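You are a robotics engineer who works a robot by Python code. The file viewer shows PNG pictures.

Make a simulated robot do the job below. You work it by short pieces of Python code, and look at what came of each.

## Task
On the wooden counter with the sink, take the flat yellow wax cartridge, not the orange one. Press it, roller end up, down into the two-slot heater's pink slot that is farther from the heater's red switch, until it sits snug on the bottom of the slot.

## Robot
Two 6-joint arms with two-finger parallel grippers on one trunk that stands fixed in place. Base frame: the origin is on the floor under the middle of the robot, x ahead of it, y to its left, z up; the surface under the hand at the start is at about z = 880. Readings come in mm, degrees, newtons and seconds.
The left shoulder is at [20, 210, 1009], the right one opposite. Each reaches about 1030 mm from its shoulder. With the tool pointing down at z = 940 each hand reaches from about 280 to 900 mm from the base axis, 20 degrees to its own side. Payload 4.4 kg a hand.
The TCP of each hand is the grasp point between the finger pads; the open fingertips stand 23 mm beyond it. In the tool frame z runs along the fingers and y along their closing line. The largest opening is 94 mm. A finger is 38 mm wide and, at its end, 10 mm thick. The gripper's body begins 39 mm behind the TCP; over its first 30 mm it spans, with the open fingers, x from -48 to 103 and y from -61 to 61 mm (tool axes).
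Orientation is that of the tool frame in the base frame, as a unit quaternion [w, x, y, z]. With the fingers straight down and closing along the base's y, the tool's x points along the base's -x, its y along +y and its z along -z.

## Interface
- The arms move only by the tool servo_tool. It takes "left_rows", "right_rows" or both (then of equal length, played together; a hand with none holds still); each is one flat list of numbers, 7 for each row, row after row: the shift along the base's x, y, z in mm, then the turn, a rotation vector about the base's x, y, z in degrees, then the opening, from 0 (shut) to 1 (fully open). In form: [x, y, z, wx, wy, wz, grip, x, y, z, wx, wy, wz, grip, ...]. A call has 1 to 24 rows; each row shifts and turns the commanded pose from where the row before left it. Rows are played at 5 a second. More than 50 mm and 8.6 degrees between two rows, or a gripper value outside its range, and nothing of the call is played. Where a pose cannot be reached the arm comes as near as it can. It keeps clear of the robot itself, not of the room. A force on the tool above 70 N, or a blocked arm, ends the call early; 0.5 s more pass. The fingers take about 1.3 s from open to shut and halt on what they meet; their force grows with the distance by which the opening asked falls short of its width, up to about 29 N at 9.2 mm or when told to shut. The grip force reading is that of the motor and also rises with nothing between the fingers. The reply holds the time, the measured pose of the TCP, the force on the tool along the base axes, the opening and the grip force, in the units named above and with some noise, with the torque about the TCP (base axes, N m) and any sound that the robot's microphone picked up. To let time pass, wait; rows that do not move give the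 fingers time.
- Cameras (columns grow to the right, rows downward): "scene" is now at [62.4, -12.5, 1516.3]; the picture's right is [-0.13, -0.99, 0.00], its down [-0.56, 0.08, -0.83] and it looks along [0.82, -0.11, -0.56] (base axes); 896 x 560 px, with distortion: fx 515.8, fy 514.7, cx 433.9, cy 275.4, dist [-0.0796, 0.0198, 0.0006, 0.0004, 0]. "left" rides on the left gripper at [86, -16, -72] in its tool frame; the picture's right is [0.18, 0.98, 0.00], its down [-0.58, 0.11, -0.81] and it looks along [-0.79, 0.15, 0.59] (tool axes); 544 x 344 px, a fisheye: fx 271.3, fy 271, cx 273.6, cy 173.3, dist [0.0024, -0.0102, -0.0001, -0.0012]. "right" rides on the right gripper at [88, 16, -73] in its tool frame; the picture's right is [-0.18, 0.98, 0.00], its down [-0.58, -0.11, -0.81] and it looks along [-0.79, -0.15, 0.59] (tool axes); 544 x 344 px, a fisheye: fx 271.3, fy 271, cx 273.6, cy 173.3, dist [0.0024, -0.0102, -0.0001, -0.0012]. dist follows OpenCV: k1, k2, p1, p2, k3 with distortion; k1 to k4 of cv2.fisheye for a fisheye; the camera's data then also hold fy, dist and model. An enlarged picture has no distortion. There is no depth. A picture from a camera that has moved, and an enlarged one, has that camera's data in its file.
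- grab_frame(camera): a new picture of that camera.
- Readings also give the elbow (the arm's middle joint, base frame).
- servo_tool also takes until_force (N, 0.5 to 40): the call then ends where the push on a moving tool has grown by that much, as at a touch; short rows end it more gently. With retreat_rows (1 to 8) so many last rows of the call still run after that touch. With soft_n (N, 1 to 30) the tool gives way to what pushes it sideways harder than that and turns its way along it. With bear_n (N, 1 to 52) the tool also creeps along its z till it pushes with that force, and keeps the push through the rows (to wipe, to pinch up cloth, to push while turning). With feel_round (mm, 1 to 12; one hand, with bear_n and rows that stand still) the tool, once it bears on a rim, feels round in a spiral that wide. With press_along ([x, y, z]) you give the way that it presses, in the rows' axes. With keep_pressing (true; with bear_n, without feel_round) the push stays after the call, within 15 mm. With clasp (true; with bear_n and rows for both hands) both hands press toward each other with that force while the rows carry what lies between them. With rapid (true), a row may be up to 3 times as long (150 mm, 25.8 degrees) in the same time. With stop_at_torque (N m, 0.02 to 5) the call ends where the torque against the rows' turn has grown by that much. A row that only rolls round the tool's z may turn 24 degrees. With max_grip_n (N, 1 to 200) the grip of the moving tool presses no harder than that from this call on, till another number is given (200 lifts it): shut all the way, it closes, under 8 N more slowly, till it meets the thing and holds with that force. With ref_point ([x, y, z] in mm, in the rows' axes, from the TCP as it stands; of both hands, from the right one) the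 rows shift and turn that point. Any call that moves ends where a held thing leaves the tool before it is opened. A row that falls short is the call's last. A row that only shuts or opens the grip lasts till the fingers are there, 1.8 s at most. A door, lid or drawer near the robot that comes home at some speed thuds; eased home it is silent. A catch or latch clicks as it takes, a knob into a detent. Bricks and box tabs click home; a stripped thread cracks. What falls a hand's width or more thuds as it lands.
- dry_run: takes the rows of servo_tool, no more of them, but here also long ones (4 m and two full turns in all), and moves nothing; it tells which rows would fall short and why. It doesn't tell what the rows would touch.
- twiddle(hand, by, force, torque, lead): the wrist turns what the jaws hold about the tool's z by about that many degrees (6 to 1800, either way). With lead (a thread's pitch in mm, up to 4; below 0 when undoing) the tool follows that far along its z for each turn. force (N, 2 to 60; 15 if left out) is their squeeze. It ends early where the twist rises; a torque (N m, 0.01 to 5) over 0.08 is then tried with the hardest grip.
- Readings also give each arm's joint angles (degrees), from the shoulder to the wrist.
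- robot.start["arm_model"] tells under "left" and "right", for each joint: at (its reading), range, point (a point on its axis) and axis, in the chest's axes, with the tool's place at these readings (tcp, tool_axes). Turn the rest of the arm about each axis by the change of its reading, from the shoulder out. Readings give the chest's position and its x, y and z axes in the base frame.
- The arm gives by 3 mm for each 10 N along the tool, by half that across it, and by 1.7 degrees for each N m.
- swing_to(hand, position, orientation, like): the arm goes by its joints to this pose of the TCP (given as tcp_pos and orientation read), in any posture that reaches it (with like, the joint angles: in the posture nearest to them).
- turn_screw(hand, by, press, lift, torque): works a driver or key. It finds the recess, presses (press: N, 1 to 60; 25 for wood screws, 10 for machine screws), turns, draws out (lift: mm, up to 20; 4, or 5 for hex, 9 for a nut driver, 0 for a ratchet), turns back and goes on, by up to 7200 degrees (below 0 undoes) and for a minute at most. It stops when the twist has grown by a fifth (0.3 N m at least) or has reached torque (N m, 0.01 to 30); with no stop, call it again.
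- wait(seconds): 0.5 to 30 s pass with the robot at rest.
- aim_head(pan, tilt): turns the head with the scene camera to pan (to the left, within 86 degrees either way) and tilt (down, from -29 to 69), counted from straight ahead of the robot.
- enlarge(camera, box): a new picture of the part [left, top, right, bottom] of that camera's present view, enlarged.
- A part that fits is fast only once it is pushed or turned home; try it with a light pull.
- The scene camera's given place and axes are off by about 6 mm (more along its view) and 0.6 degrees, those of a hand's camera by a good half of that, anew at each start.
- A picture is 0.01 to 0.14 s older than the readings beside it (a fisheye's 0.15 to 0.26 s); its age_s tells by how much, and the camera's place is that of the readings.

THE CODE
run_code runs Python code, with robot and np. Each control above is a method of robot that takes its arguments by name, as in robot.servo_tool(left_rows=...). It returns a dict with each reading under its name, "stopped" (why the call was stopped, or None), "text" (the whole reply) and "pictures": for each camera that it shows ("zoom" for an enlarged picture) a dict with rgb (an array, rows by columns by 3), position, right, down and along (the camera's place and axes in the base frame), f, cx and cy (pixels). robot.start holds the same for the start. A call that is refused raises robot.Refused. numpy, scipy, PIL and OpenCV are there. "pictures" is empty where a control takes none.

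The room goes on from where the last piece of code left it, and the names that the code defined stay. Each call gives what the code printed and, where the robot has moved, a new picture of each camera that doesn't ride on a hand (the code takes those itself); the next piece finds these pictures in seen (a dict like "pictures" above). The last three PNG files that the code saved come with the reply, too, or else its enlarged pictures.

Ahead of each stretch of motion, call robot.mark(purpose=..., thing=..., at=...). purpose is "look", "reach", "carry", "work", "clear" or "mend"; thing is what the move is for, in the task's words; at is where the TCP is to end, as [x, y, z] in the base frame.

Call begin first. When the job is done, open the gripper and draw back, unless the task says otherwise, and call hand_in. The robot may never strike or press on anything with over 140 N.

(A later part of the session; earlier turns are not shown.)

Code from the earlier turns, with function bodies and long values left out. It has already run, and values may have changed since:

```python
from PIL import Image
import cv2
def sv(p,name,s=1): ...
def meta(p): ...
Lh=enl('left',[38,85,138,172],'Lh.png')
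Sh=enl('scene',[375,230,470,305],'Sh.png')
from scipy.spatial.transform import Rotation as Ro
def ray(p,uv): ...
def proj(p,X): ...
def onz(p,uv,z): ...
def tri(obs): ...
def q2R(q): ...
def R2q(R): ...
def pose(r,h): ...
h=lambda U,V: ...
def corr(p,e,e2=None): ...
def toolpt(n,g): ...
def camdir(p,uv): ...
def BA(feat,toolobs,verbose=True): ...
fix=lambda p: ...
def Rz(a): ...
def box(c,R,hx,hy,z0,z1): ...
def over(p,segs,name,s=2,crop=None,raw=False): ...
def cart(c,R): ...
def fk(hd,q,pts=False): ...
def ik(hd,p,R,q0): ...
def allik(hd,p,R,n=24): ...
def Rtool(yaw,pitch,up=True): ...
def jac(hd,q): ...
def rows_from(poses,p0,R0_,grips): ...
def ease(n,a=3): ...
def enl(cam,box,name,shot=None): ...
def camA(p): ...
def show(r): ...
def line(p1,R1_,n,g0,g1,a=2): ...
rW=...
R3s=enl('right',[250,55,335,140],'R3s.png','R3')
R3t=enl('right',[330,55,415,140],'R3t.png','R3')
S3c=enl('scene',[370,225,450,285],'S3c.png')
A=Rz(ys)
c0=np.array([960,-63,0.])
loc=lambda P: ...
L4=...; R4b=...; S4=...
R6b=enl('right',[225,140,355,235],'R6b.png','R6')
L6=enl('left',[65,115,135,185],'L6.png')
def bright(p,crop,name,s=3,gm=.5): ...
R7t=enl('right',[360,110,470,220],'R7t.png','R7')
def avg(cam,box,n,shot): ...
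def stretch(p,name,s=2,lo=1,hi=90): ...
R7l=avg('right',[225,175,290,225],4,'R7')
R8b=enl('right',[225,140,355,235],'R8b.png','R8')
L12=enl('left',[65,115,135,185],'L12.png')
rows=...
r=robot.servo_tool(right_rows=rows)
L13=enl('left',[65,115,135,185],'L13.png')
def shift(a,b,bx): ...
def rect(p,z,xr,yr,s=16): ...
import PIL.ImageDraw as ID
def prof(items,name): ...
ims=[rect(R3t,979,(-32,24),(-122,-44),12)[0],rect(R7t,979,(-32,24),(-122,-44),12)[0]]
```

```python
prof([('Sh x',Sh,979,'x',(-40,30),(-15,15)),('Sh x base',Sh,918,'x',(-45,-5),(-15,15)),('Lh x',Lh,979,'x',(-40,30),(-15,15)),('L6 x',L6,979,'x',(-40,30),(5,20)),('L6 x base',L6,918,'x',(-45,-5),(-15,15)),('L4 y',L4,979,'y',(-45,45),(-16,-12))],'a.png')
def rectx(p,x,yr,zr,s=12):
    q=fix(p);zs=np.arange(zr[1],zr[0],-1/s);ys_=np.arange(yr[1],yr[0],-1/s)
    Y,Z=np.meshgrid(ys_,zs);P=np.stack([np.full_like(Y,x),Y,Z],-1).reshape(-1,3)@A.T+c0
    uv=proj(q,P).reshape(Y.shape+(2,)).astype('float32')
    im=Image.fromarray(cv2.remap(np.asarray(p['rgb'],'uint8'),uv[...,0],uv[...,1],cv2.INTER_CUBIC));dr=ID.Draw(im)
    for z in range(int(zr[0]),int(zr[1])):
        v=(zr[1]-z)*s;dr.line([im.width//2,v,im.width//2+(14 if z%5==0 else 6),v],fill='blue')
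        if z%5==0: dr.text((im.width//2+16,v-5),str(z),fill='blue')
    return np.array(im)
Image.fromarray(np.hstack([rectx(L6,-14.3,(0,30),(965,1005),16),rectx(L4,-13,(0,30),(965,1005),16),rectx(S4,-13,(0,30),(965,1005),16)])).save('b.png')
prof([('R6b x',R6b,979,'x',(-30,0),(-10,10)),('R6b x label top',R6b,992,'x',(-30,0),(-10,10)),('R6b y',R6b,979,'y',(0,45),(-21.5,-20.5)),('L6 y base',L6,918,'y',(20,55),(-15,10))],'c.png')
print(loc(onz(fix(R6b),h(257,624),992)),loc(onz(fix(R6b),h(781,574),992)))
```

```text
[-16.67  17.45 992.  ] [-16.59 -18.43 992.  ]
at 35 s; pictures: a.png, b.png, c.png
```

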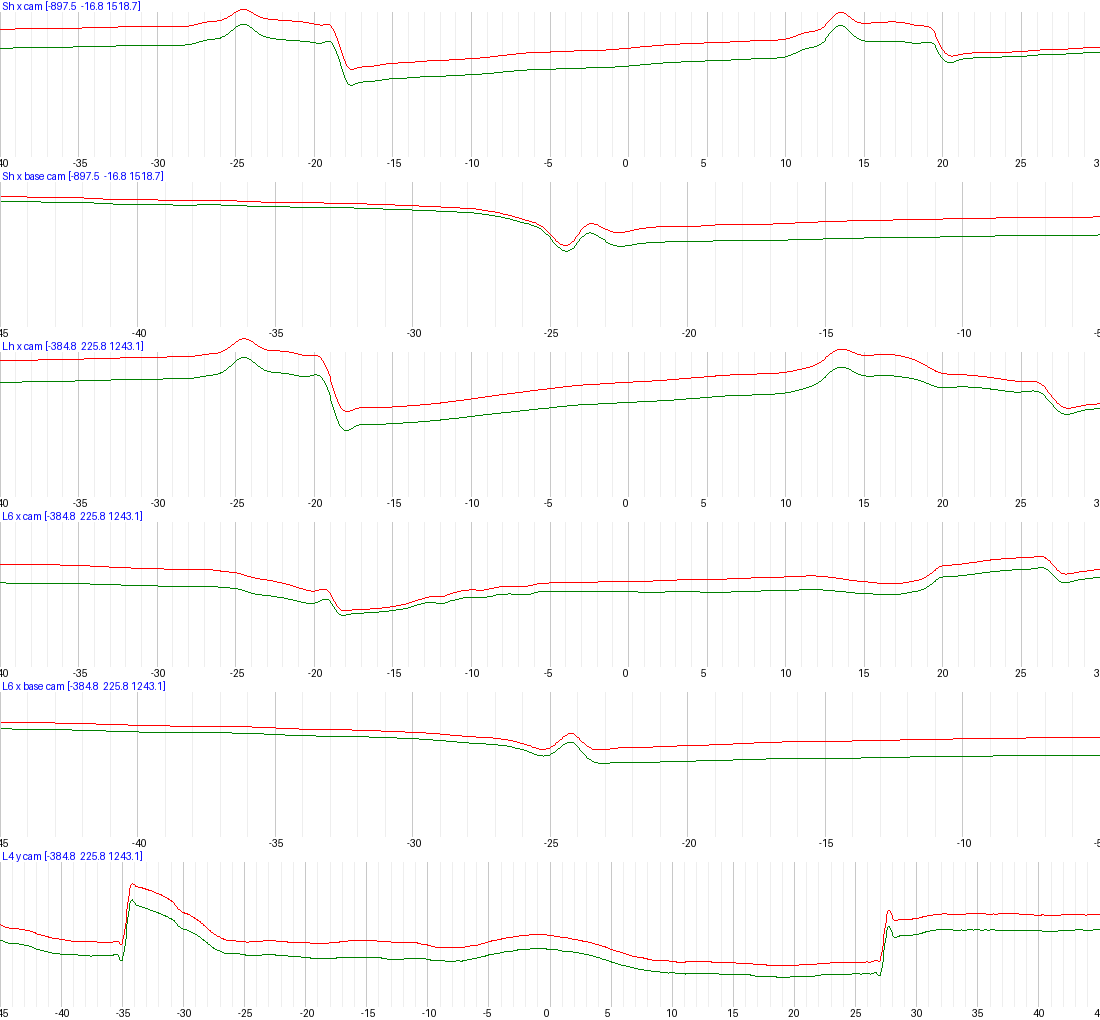

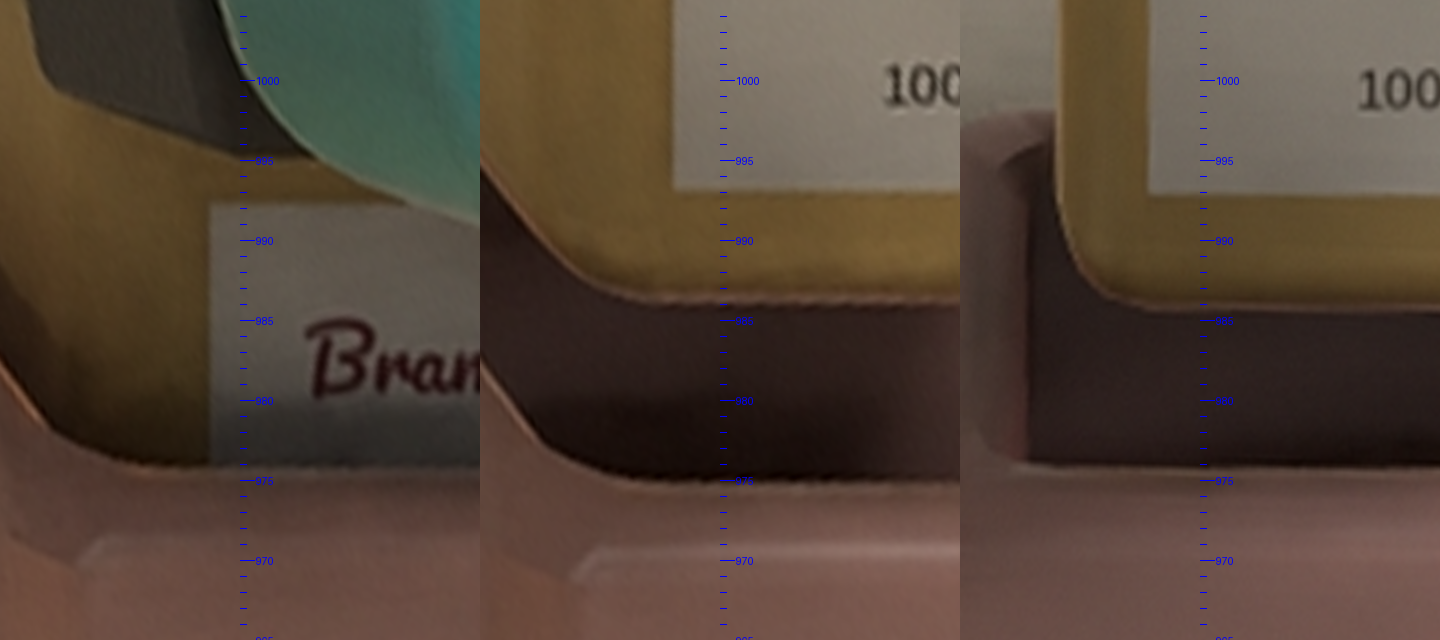

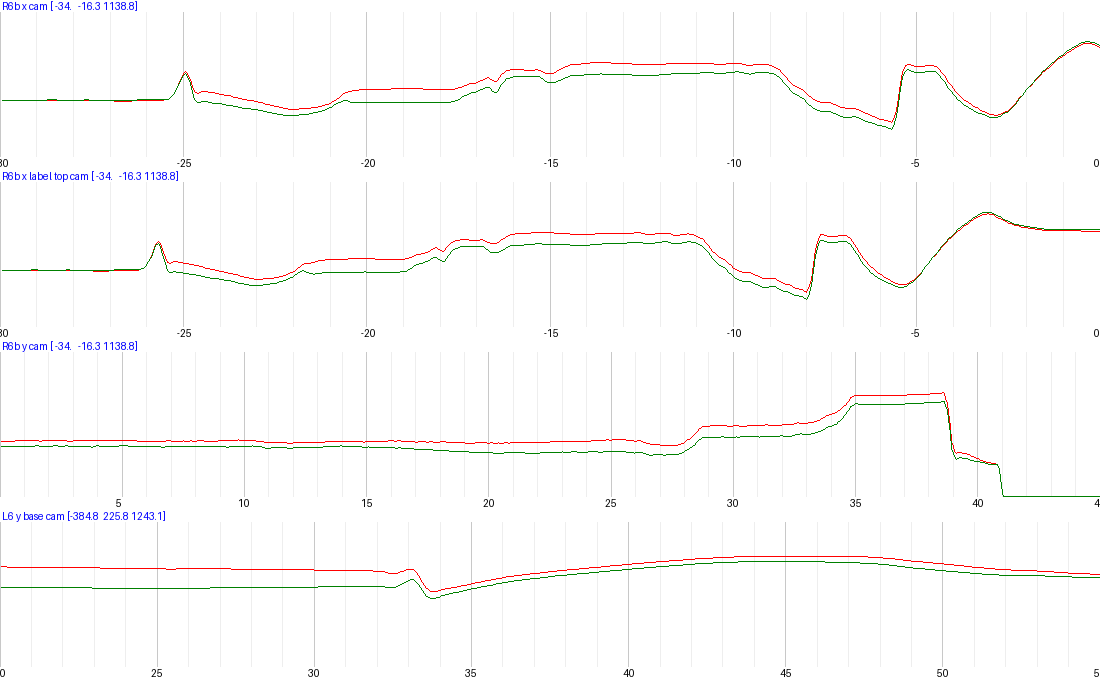

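```python
def j6axis(q):
    qq=np.array(q,float);_,Ra=fk('right',qq);qq[5]+=1;_,Rb=fk('right',qq);v=Ro.from_matrix(Rb@Ra.T).as_rotvec();return v/np.linalg.norm(v)
qW=np.array(rW['right_joint angles']);Wp=fk('right',qW,True)[2][5];ax=j6axis(qW);print(Wp,ax)
def cyl(c,a,r_,t):
    u=np.cross(a,[1,0,0]);u/=np.linalg.norm(u);v=np.cross(a,u);return np.array([c+a*t+r_*(u*np.cos(k)+v*np.sin(k)) for k in np.linspace(0,2*np.pi,25)])
C=cyl(Wp,ax,42,-48);over(S3c,[list(zip(C[:-1],C[1:]))],'a.png',1)
q=np.array(r['right_joint angles'])
org=np.array([[794+dx,y,1014] for dx in(-10,10) for y in(-108,-135,-160)])
for pit,z in [(25,1024),(20,1045),(14,1062),(8,1076),(1.5,1085),(0,1074),(1.5,1045)]:
    R_=Rtool(-5,pit);p=np.array([953,-63,z]);q,e=ik('right',p,R_,q);P=fk('right',q,True)[2];a=j6axis(q)
    C=np.vstack([cyl(P[5],a,rr,t) for rr in(45,25) for t in(-55,-30)]+[[p+R_@[-48,y,zz]] for y in(0,30,61) for zz in(-39,-70,-100)])
    print(pit,z,q.round(0),round(e,2),round(np.linalg.det(jac('right',q)),2),'wrist',P[5],'lowest',C[:,2].min().round(),'to orange',np.linalg.norm(C[:,None]-org,axis=2).min().round(),'elbow',P[3])
```

```text
[ 708.71  -39.8  1183.66] [ 0.38 -0.33  0.87]
25 1024 [-12.  66.   0.  40. 108. -25.  58.] 0.0 -1.47 wrist [ 793.2   -49.02 1098.82] lowest 997.0 to orange 35.0 elbow [ 455.07 -178.42 1183.95]
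20 1045 [-13.  65.   0.  41.  97. -24.  69.] 0.0 -1.4 wrist [ 787.31  -48.5  1105.55] lowest 1013.0 to orange 40.0 elbow [ 449.4  -173.44 1196.52]
14 1062 [-15.  64.   0.  43.  80. -24.  86.] 0.0 -1.37 wrist [ 781.92  -48.03 1104.83] lowest 1025.0 to orange 38.0 elbow [ 444.07 -164.84 1206.5 ]
8 1076 [-16.  63.   0.  46.  63. -26. 102.] 0.0 -1.46 wrist [ 778.39  -47.72 1100.65] lowest 1034.0 to orange 39.0 elbow [ 440.14 -156.02 1212.58]
1.5 1085 [-17.  64.   0.  49.  47. -31. 118.] 0.0 -1.72 wrist [ 776.73  -47.57 1089.64] lowest 1020.0 to orange 39.0 elbow [ 438.82 -148.43 1213.15]
0 1074 [-17.  64.   0.  50.  42. -34. 123.] 0.0 -1.85 wrist [ 776.67  -47.57 1074.01] lowest 1003.0 to orange 28.0 elbow [ 441.28 -146.11 1207.3 ]
1.5 1045 [-16.  66.   0.  51.  41. -34. 124.] 0.0 -1.89 wrist [ 776.73  -47.57 1049.64] lowest 979.0 to orange 6.0 elbow [ 446.36 -145.05 1195.79]
at 35 s; pictures: a.png
```

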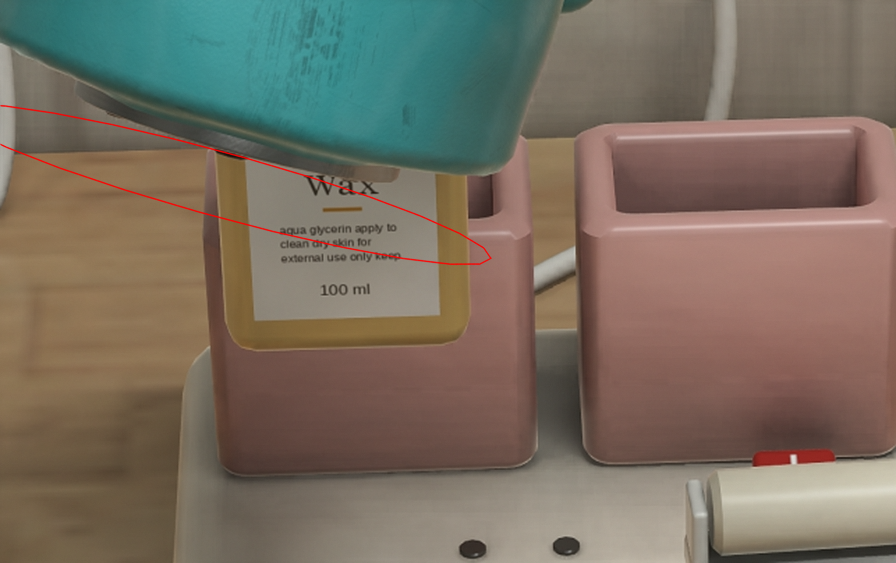

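```python
robot.mark(purpose='mend',thing='lift the freed yellow wax cartridge clear of the slot',at=[957.,-63.,1086.])
rows=[]
for d in [4,10,15,15,11,5,2]: rows+=[0,0,d,0,0,0,0]
r=robot.servo_tool(right_rows=rows);show(r)
R14b=enl('right',[225,140,355,235],'R14b.png','R14');sv(R14b,'R14b.png',2)
L14=enl('left',[65,115,135,185],'L14.png');sv(L14,'L14.png',2)
S14=enl('scene',[370,225,450,285],'S14.png')
```

```text
{'stopped': None, 't': 36.7, 'right_tcp_pos': [956.5, -63.0, 1087.3], 'right_orientation': [0.021, 0.844, -0.036, 0.535], 'right_ft_force': [0.2, 0.4, -1.4], 'right_torque': [0.01, -0.05, 0.03], 'right_grip_width': 49.7, 'right_finger_force': 29.1, 'right_joint angles': [-12.0, 64.4, 0.0, 34.4, 121.3, -27.8, 44.1], 'right_elbow': [448.1, -179.1, 1194.2]}
right joints allow a turn about the tool's z of: [120.0, -210.0]
R14b.png [ 927.1  -77.2 1198. ] 1090.3 200.4 211.0
L14.png [ 600.8  198.3 1236. ] 1258.4 1249.5 412.2
S14.png [  62.5  -12.5 1516.3] 4821.6 671.8 472.9
at 37 s; pictures: scene, R14b.png, L14.png, S14.png
```

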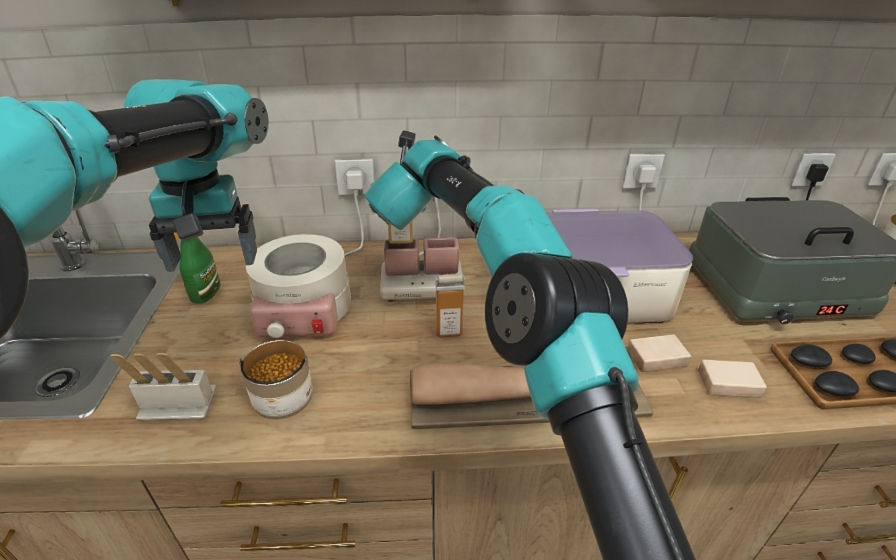

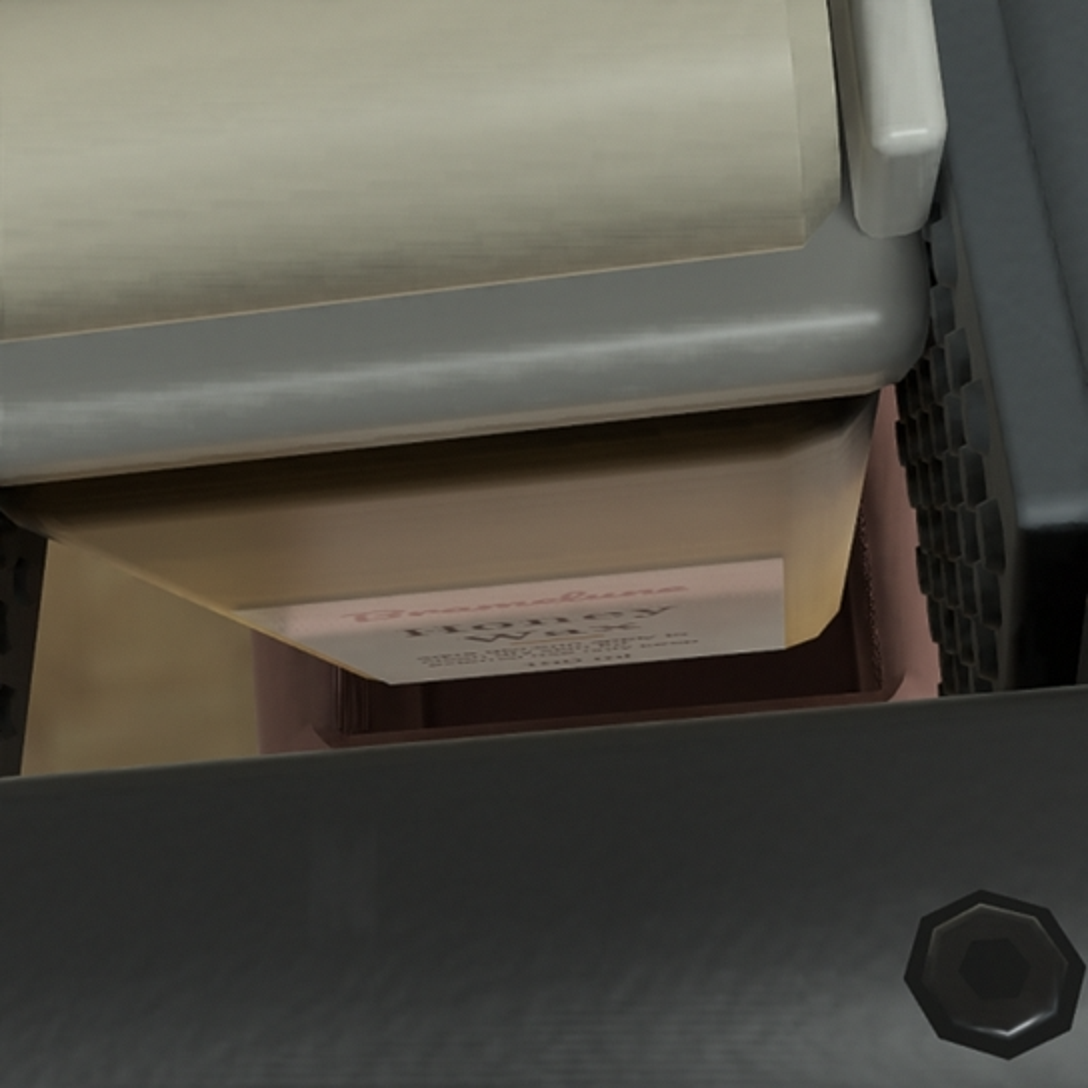

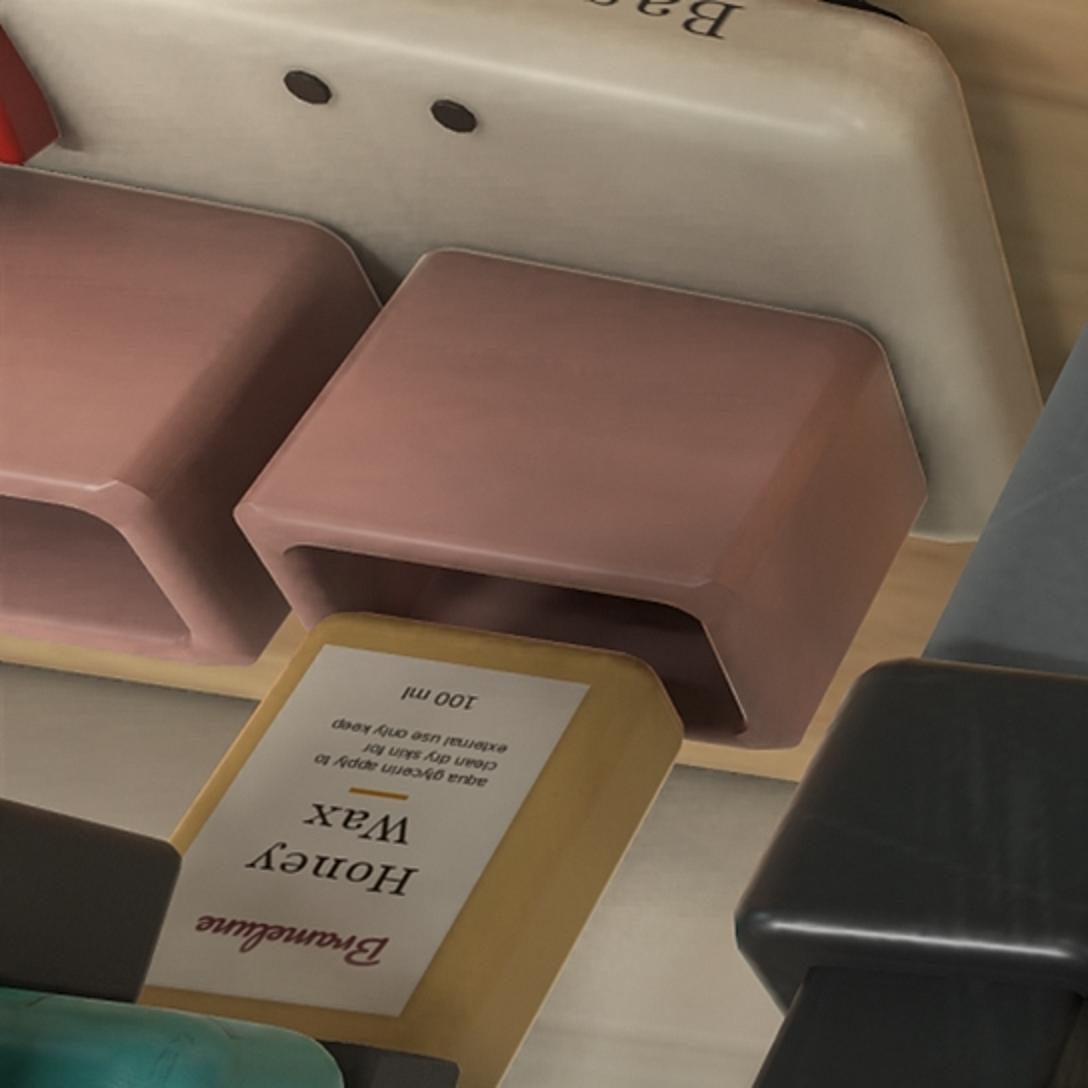

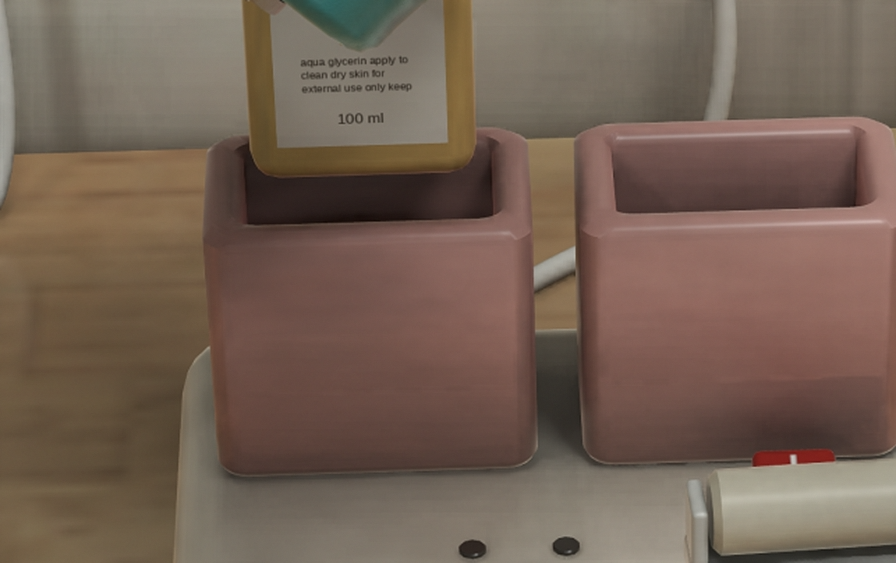

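```python
q=fix(R14b)
b=(loc(onz(q,h(389,685),995.5))+loc(onz(q,h(786,648),995.5)))/2;t=(loc(onz(q,h(234,610),1056))+loc(onz(q,h(783,556),1056)))/2
ne=loc(onz(q,h(600,714),980.5));ol=loc(onz(q,h(257,710),980.5));print(b,t,ne,ol)
tilt=np.degrees((t[0]-b[0])/60.5);offx=b[0]+11.8-(ne[0]+.3+15.1);offy=b[1]-(ol[1]+.8-35.3);print(tilt,offx,offy)
tc=float(np.clip(tilt-.3,0,1));sh=A@[float(np.clip(-offx-np.radians(tc)*90,-2,2)),float(np.clip(-offy*.5,-1,1)),0];rv=A@[0,-tc,0];print(sh,rv)
robot.mark(purpose='work',thing='press the yellow wax cartridge down into the pink slot farther from the red switch',at=[956.,-63.,1023.])
rows=[]
for i,d in enumerate([3]+[5]*11+[4,3,2,2,2,2,2]):
    k=.5*(i<2);rows+=[float(v) for v in (sh[0]*k,sh[1]*k,-d,rv[0]*k,rv[1]*k,0,0)]
r=robot.servo_tool(right_rows=rows,until_force=10);show(r);rS=r
R15b=enl('right',[225,140,355,235],'R15b.png','R15')
L15=enl('left',[65,115,135,185],'L15.png');sv(L15,'L15.png',2)
```

```text
[-15.81  -0.06 995.5 ] [ -14.73   -0.09 1056.  ] [-19.35   0.06 980.5 ] [-16.07  34.29 980.5 ]
1.0179047041912768 -0.05895094024563896 0.14728232973051902
[-1.07  0.01  0.  ] [-0.06 -0.72  0.  ]
{'stopped': "stopped in row 17 (right hand): the force on the tool changed by as much as was asked; the commanded pose now lies on the row's line, as far along as the tool got", 't': 40.6, 'right_tcp_pos': [955.4, -63.0, 1023.6], 'right_orientation': [0.023, 0.838, -0.037, 0.543], 'right_ft_force': [0.1, 0.3, 0.3], 'right_torque': [0.04, 0.01, 0.02], 'right_grip_width': 49.7, 'right_finger_force': 29.0, 'right_joint angles': [-11.6, 66.2, 0.0, 39.2, 107.2, -24.1, 59.3], 'right_elbow': [457.1, -176.9, 1182.9]}
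right joints allow a turn about the tool's z of: [110.0, -230.0]
stopped in row 17 (right hand): the force on the tool changed by as much as was asked; the commanded pose now lies on the row's line, as far along as the tool got
R15b.png [ 923.7  -76.2 1134.2] 1090.3 200.4 211.0
L15.png [ 600.8  198.3 1236. ] 1258.4 1249.5 412.2
at 41 s; pictures: scene, R15b.png, L15.png
```

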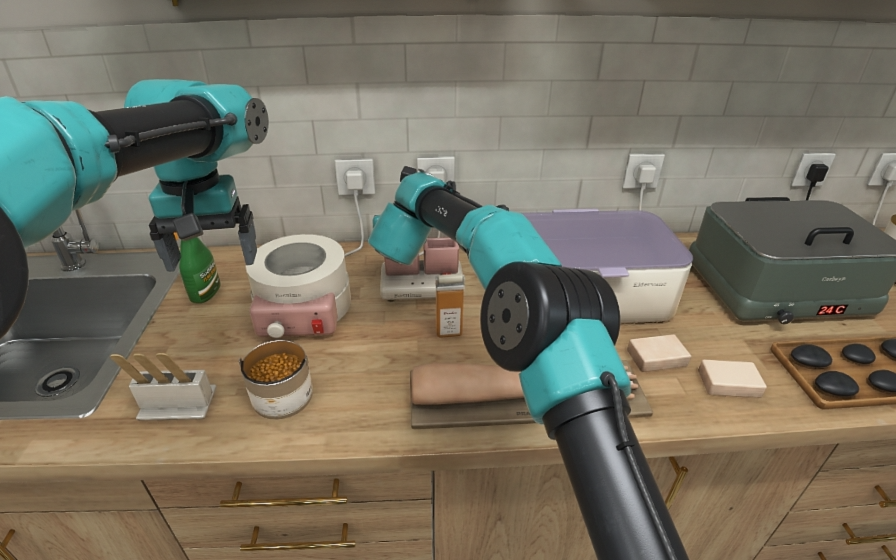

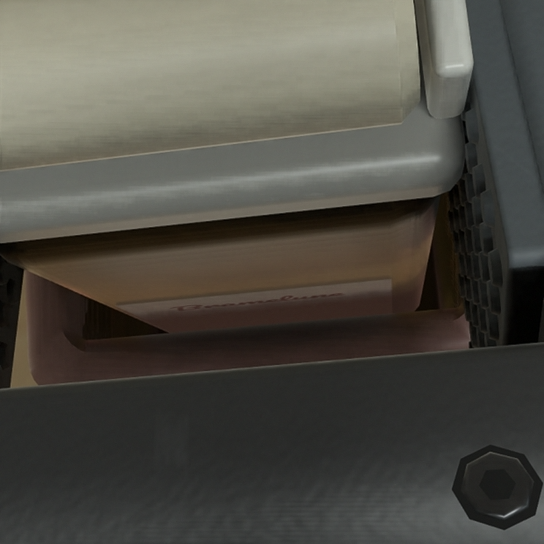

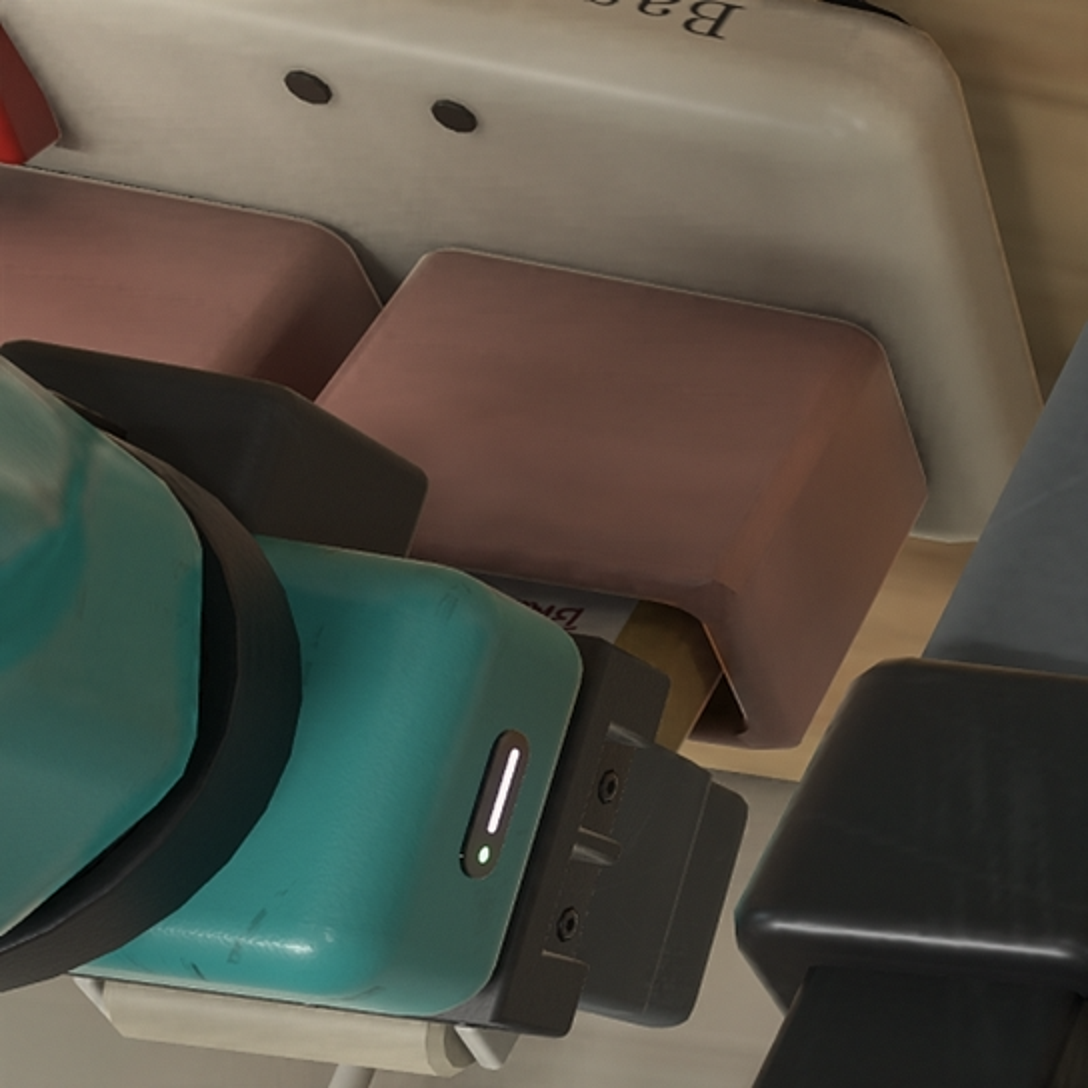

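```python
cmd=(np.array([955.4,-63.0,1023.6]),Rtool(-5,24.28))
n=8;ss=ease(n,2.5);pt=np.array([953.5,-62.8,1089.])
poses=[(cmd[0]+(pt-cmd[0])*s,Rtool(-5,24.28+(1.5-24.28)*s**1.3)) for s in ss]
rows=[0,0,0,0,0,0,.66]+rows_from(poses,*cmd,[.68]*6+[.64,.55])+[0,0,0,0,0,0,0]
dr=robot.dry_run(right_rows=rows+[0,0,-20,0,0,0,0]*2)['text'];print(dr)
if 'every row' in dr:
    robot.mark(purpose='reach',thing='roller end of the yellow wax cartridge, to press it home from above',at=[953.5,-62.8,1078.])
    r=robot.servo_tool(right_rows=rows);show(r);cmd=poses[-1]
    L16=enl('left',[65,115,135,185],'L16.png');sv(L16,'L16.png',2)
    L16w=enl('left',[40,125,140,225],'L16w.png');sv(L16w,'L16w.png',2)
    R16=robot.grab_frame(camera='right')['pictures']['right'];sv(R16,'R16.png',2)
```

```text
every row is in reach
{'stopped': None, 't': 44.2, 'right_tcp_pos': [953.6, -62.5, 1088.2], 'right_orientation': [0.028, 0.715, -0.032, 0.698], 'right_ft_force': [-0.7, -0.4, 0.4], 'right_torque': [0.01, -0.01, 0.03], 'right_grip_width': 0.0, 'right_finger_force': 22.8, 'right_joint angles': [-17.0, 63.5, 0.0, 48.5, 46.7, -31.0, 117.8], 'right_elbow': [435.6, -149.5, 1211.7]}
right joints allow a turn about the tool's z of: [50.0, -290.0]
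L16.png [ 600.8  198.3 1236. ] 1258.4 1249.5 412.2
L16w.png [ 600.8  198.3 1236. ] 825.1 986.6 264.2
at 44 s; pictures: scene, L16.png, L16w.png, R16.png
```

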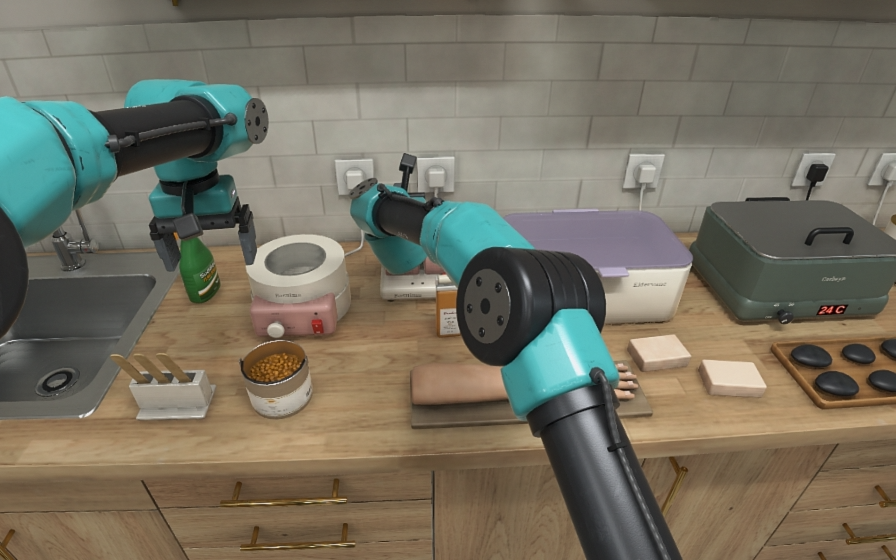

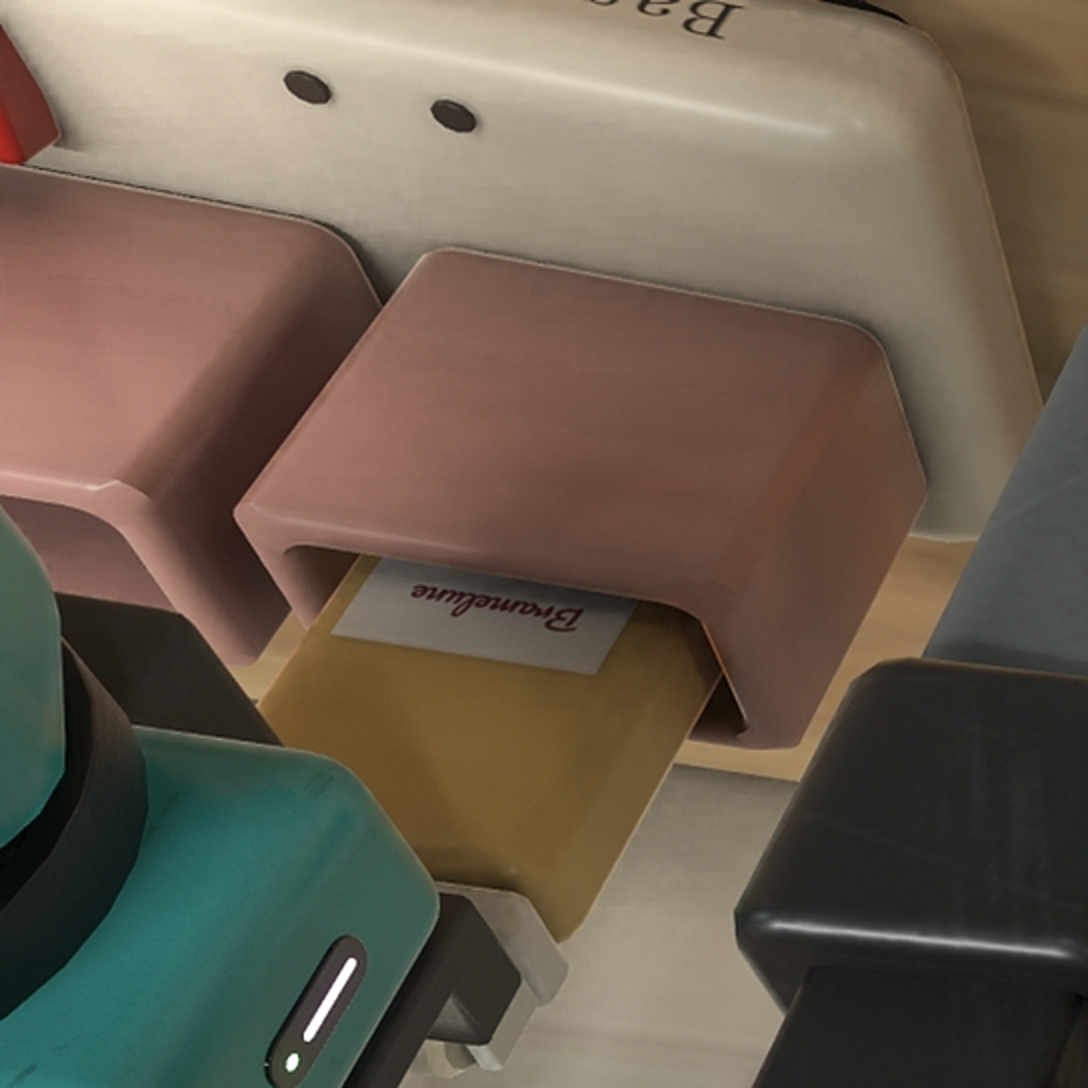

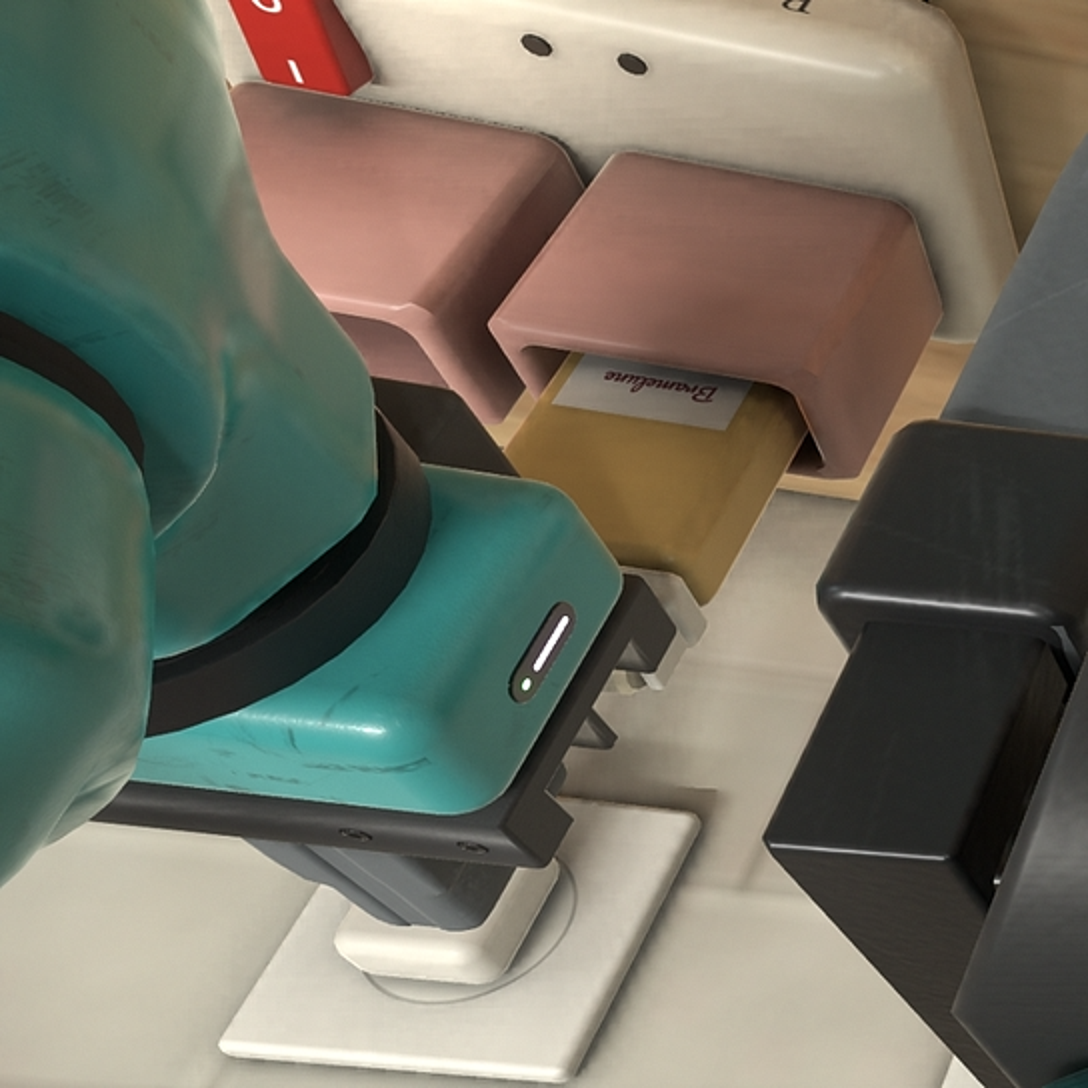

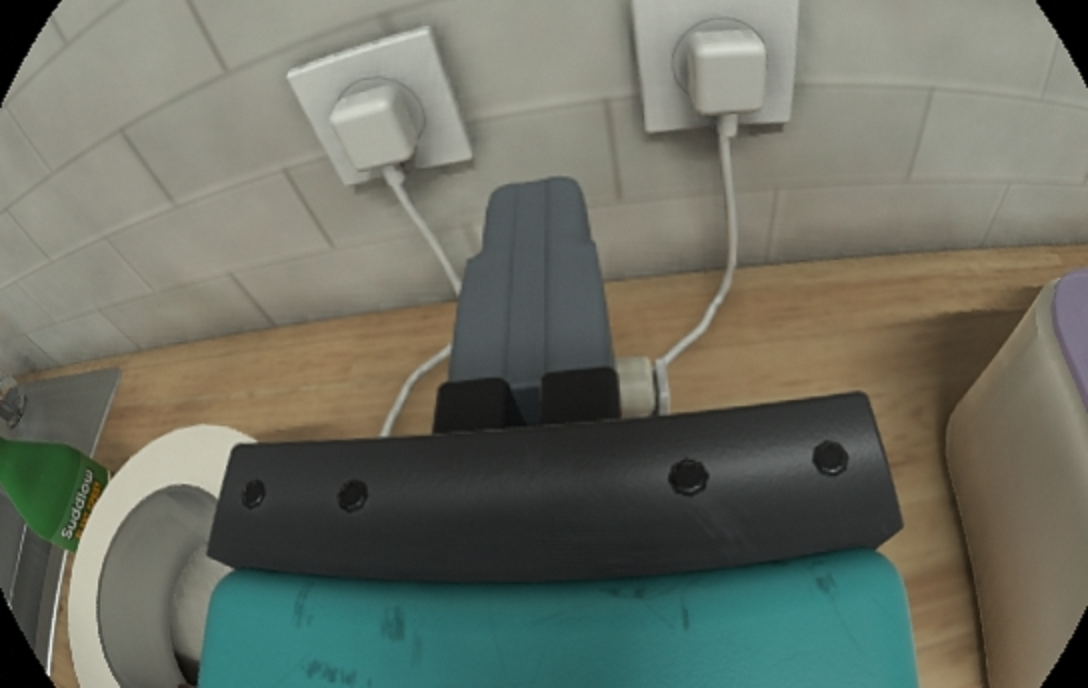

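```python
robot.mark(purpose='work',thing='press the yellow wax cartridge home on the bottom of the slot',at=[953.5,-62.8,1076.])
rows=[]
for d in [4,4]+[3]*8+[2,2,0,0,0]: rows+=[0,0,-d,0,0,0,0]
r=robot.servo_tool(right_rows=rows);show(r)
L17=enl('left',[65,115,135,185],'L17.png');sv(L17,'L17.png',2)
R17=robot.grab_frame(camera='right')['pictures']['right'];sv(R17,'R17.png',2)
```

```text
{'stopped': None, 't': 47.3, 'right_tcp_pos': [952.9, -63.9, 1076.0], 'right_orientation': [0.029, 0.706, -0.034, 0.707], 'right_ft_force': [-3.5, 2.8, 46.6], 'right_mean force': [-3.16, 3.02, 46.54], 'right_torque': [0.03, -0.16, 0.02], 'right_grip_width': 0.0, 'right_finger_force': 22.7, 'right_joint angles': [-16.9, 64.5, 0.0, 49.6, 42.1, -33.3, 122.5], 'right_elbow': [441.3, -148.5, 1207.6]}
right joints allow a turn about the tool's z of: [50.0, -290.0]
L17.png [ 599.3  198.6 1236. ] 1258.4 1249.5 412.2
at 47 s; pictures: scene, L17.png, R17.png
```

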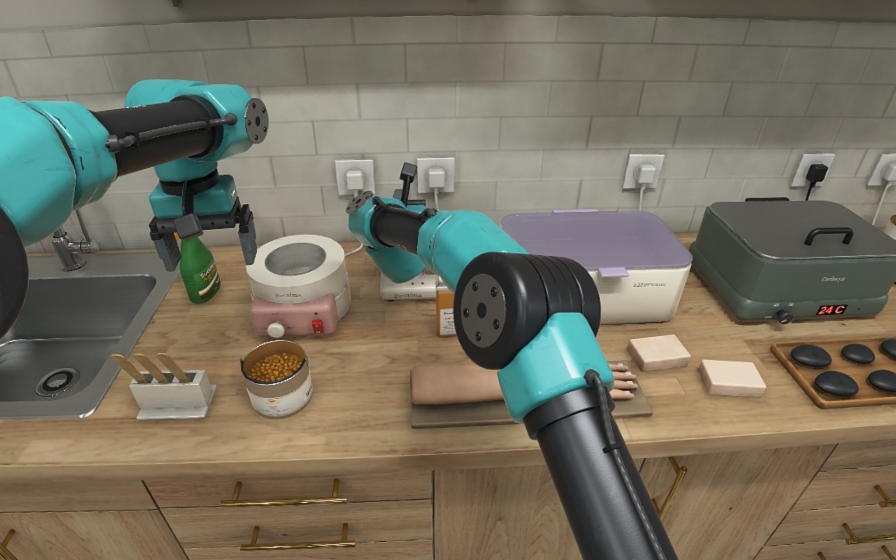

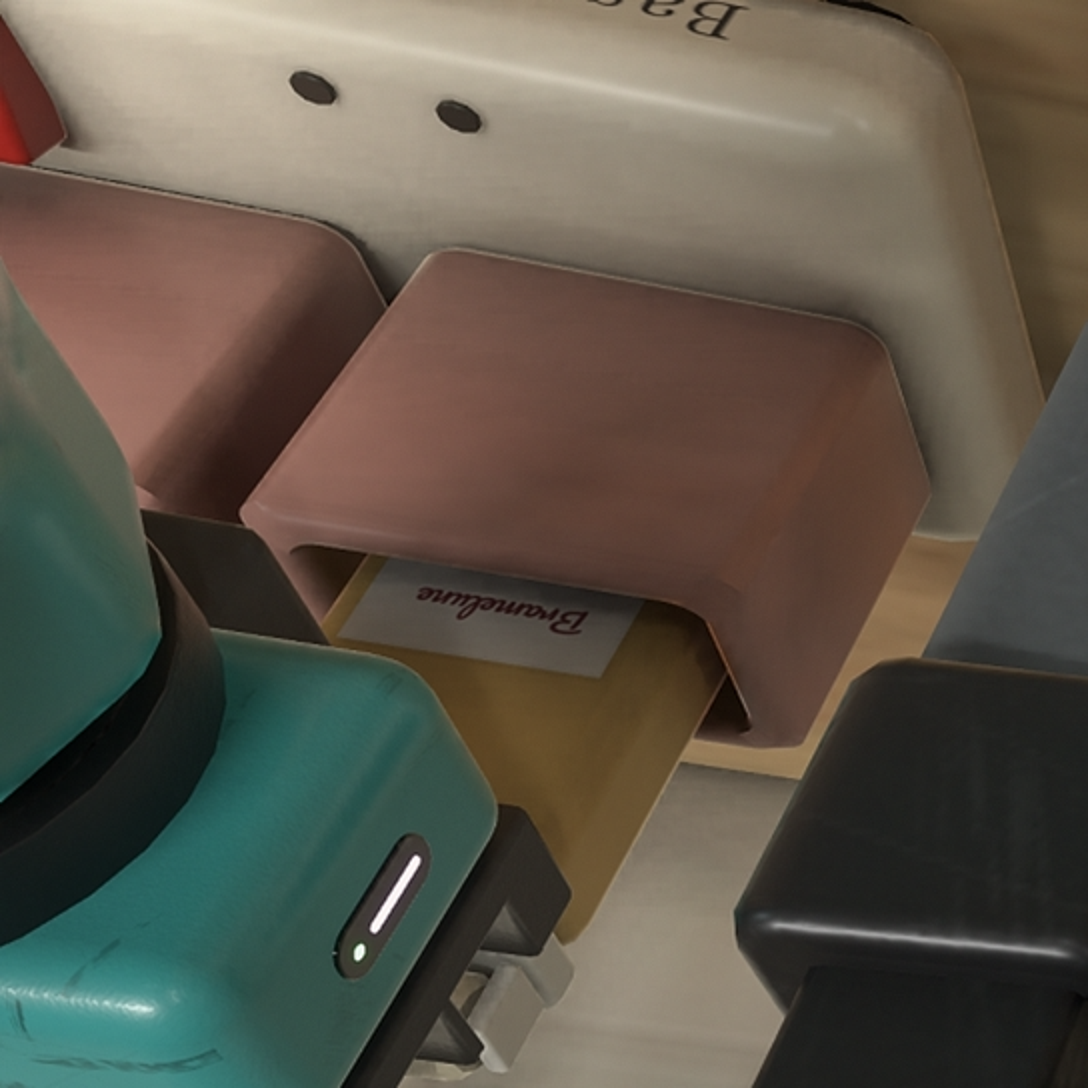

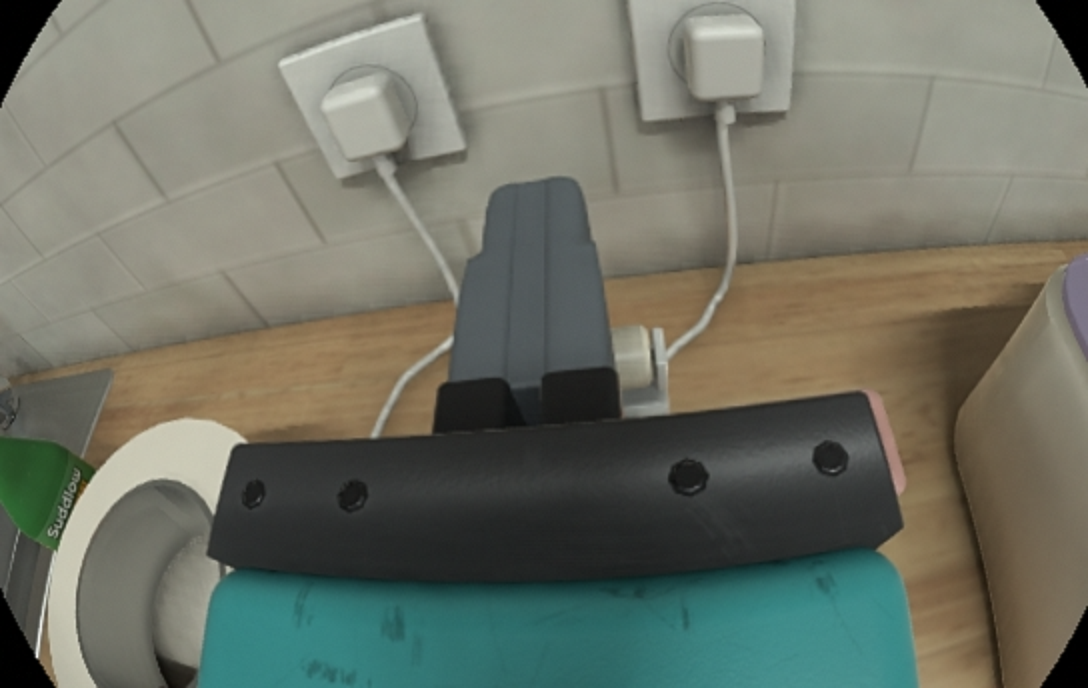

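```python
cmd=(cmd[0]+[0,0,-36],cmd[1])
p0=cmd[0]
offs=[(0,0,6),(0,0,16),(0,0,28),(-2,0,44),(-10,-4,62),(-26,-13,80),(-48,-25,95),(-70,-37,106),(-86,-46,113),(-93,-50,116)]
pits=[1.5,1.5,1.5,1.5,3,6,9,12,14,15];gr=[0,0,0,0,.15,.32,.5,.68,.85,1]
poses=[(p0+np.array(o,float),Rtool(-5,pi)) for o,pi in zip(offs,pits)]
rows=rows_from(poses,*cmd,gr)
q=np.array(r['right_joint angles'])
for p,R_ in poses: q,e=ik('right',p,R_,q)
print(q,e,np.linalg.det(jac('right',q)))
dr=robot.dry_run(right_rows=rows)['text'];print(dr)
if 'every row' in dr:
    robot.mark(purpose='clear',thing='yellow wax cartridge seated in the heater',at=[float(v) for v in poses[-1][0]])
    r=robot.servo_tool(right_rows=rows);show(r);cmd=poses[-1]
    L18=enl('left',[65,115,135,185],'L18.png');sv(L18,'L18.png',2)
    L18h=enl('left',[38,85,138,172],'L18h.png')
    S18=enl('scene',[360,200,490,345],'S18.png')
```

```text
[-16.04  43.9    0.    66.2   76.74 -26.04  90.18] 5.559231181784133e-13 -1.762177952131585
every row is in reach
{'stopped': None, 't': 49.8, 'right_tcp_pos': [860.2, -112.8, 1168.4], 'right_orientation': [0.025, 0.793, -0.035, 0.608], 'right_ft_force': [-0.4, 0.3, 0.2], 'right_torque': [0.02, 0.0, 0.02], 'right_grip_width': 93.8, 'right_finger_force': 0.1, 'right_joint angles': [-16.0, 44.0, 0.0, 66.1, 76.9, -25.8, 90.2], 'right_elbow': [361.0, -227.2, 1328.7]}
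right joints allow a turn about the tool's z of: [80.0, -260.0]
L18.png [ 600.3  197.6 1234.6] 1258.4 1249.5 412.2
L18h.png [ 600.3  197.6 1234.6] 756.9 957.0 453.3
S18.png [  62.4  -12.5 1516.3] 1993.8 482.6 292.9
at 50 s; pictures: scene, L18.png, L18h.png, S18.png
```

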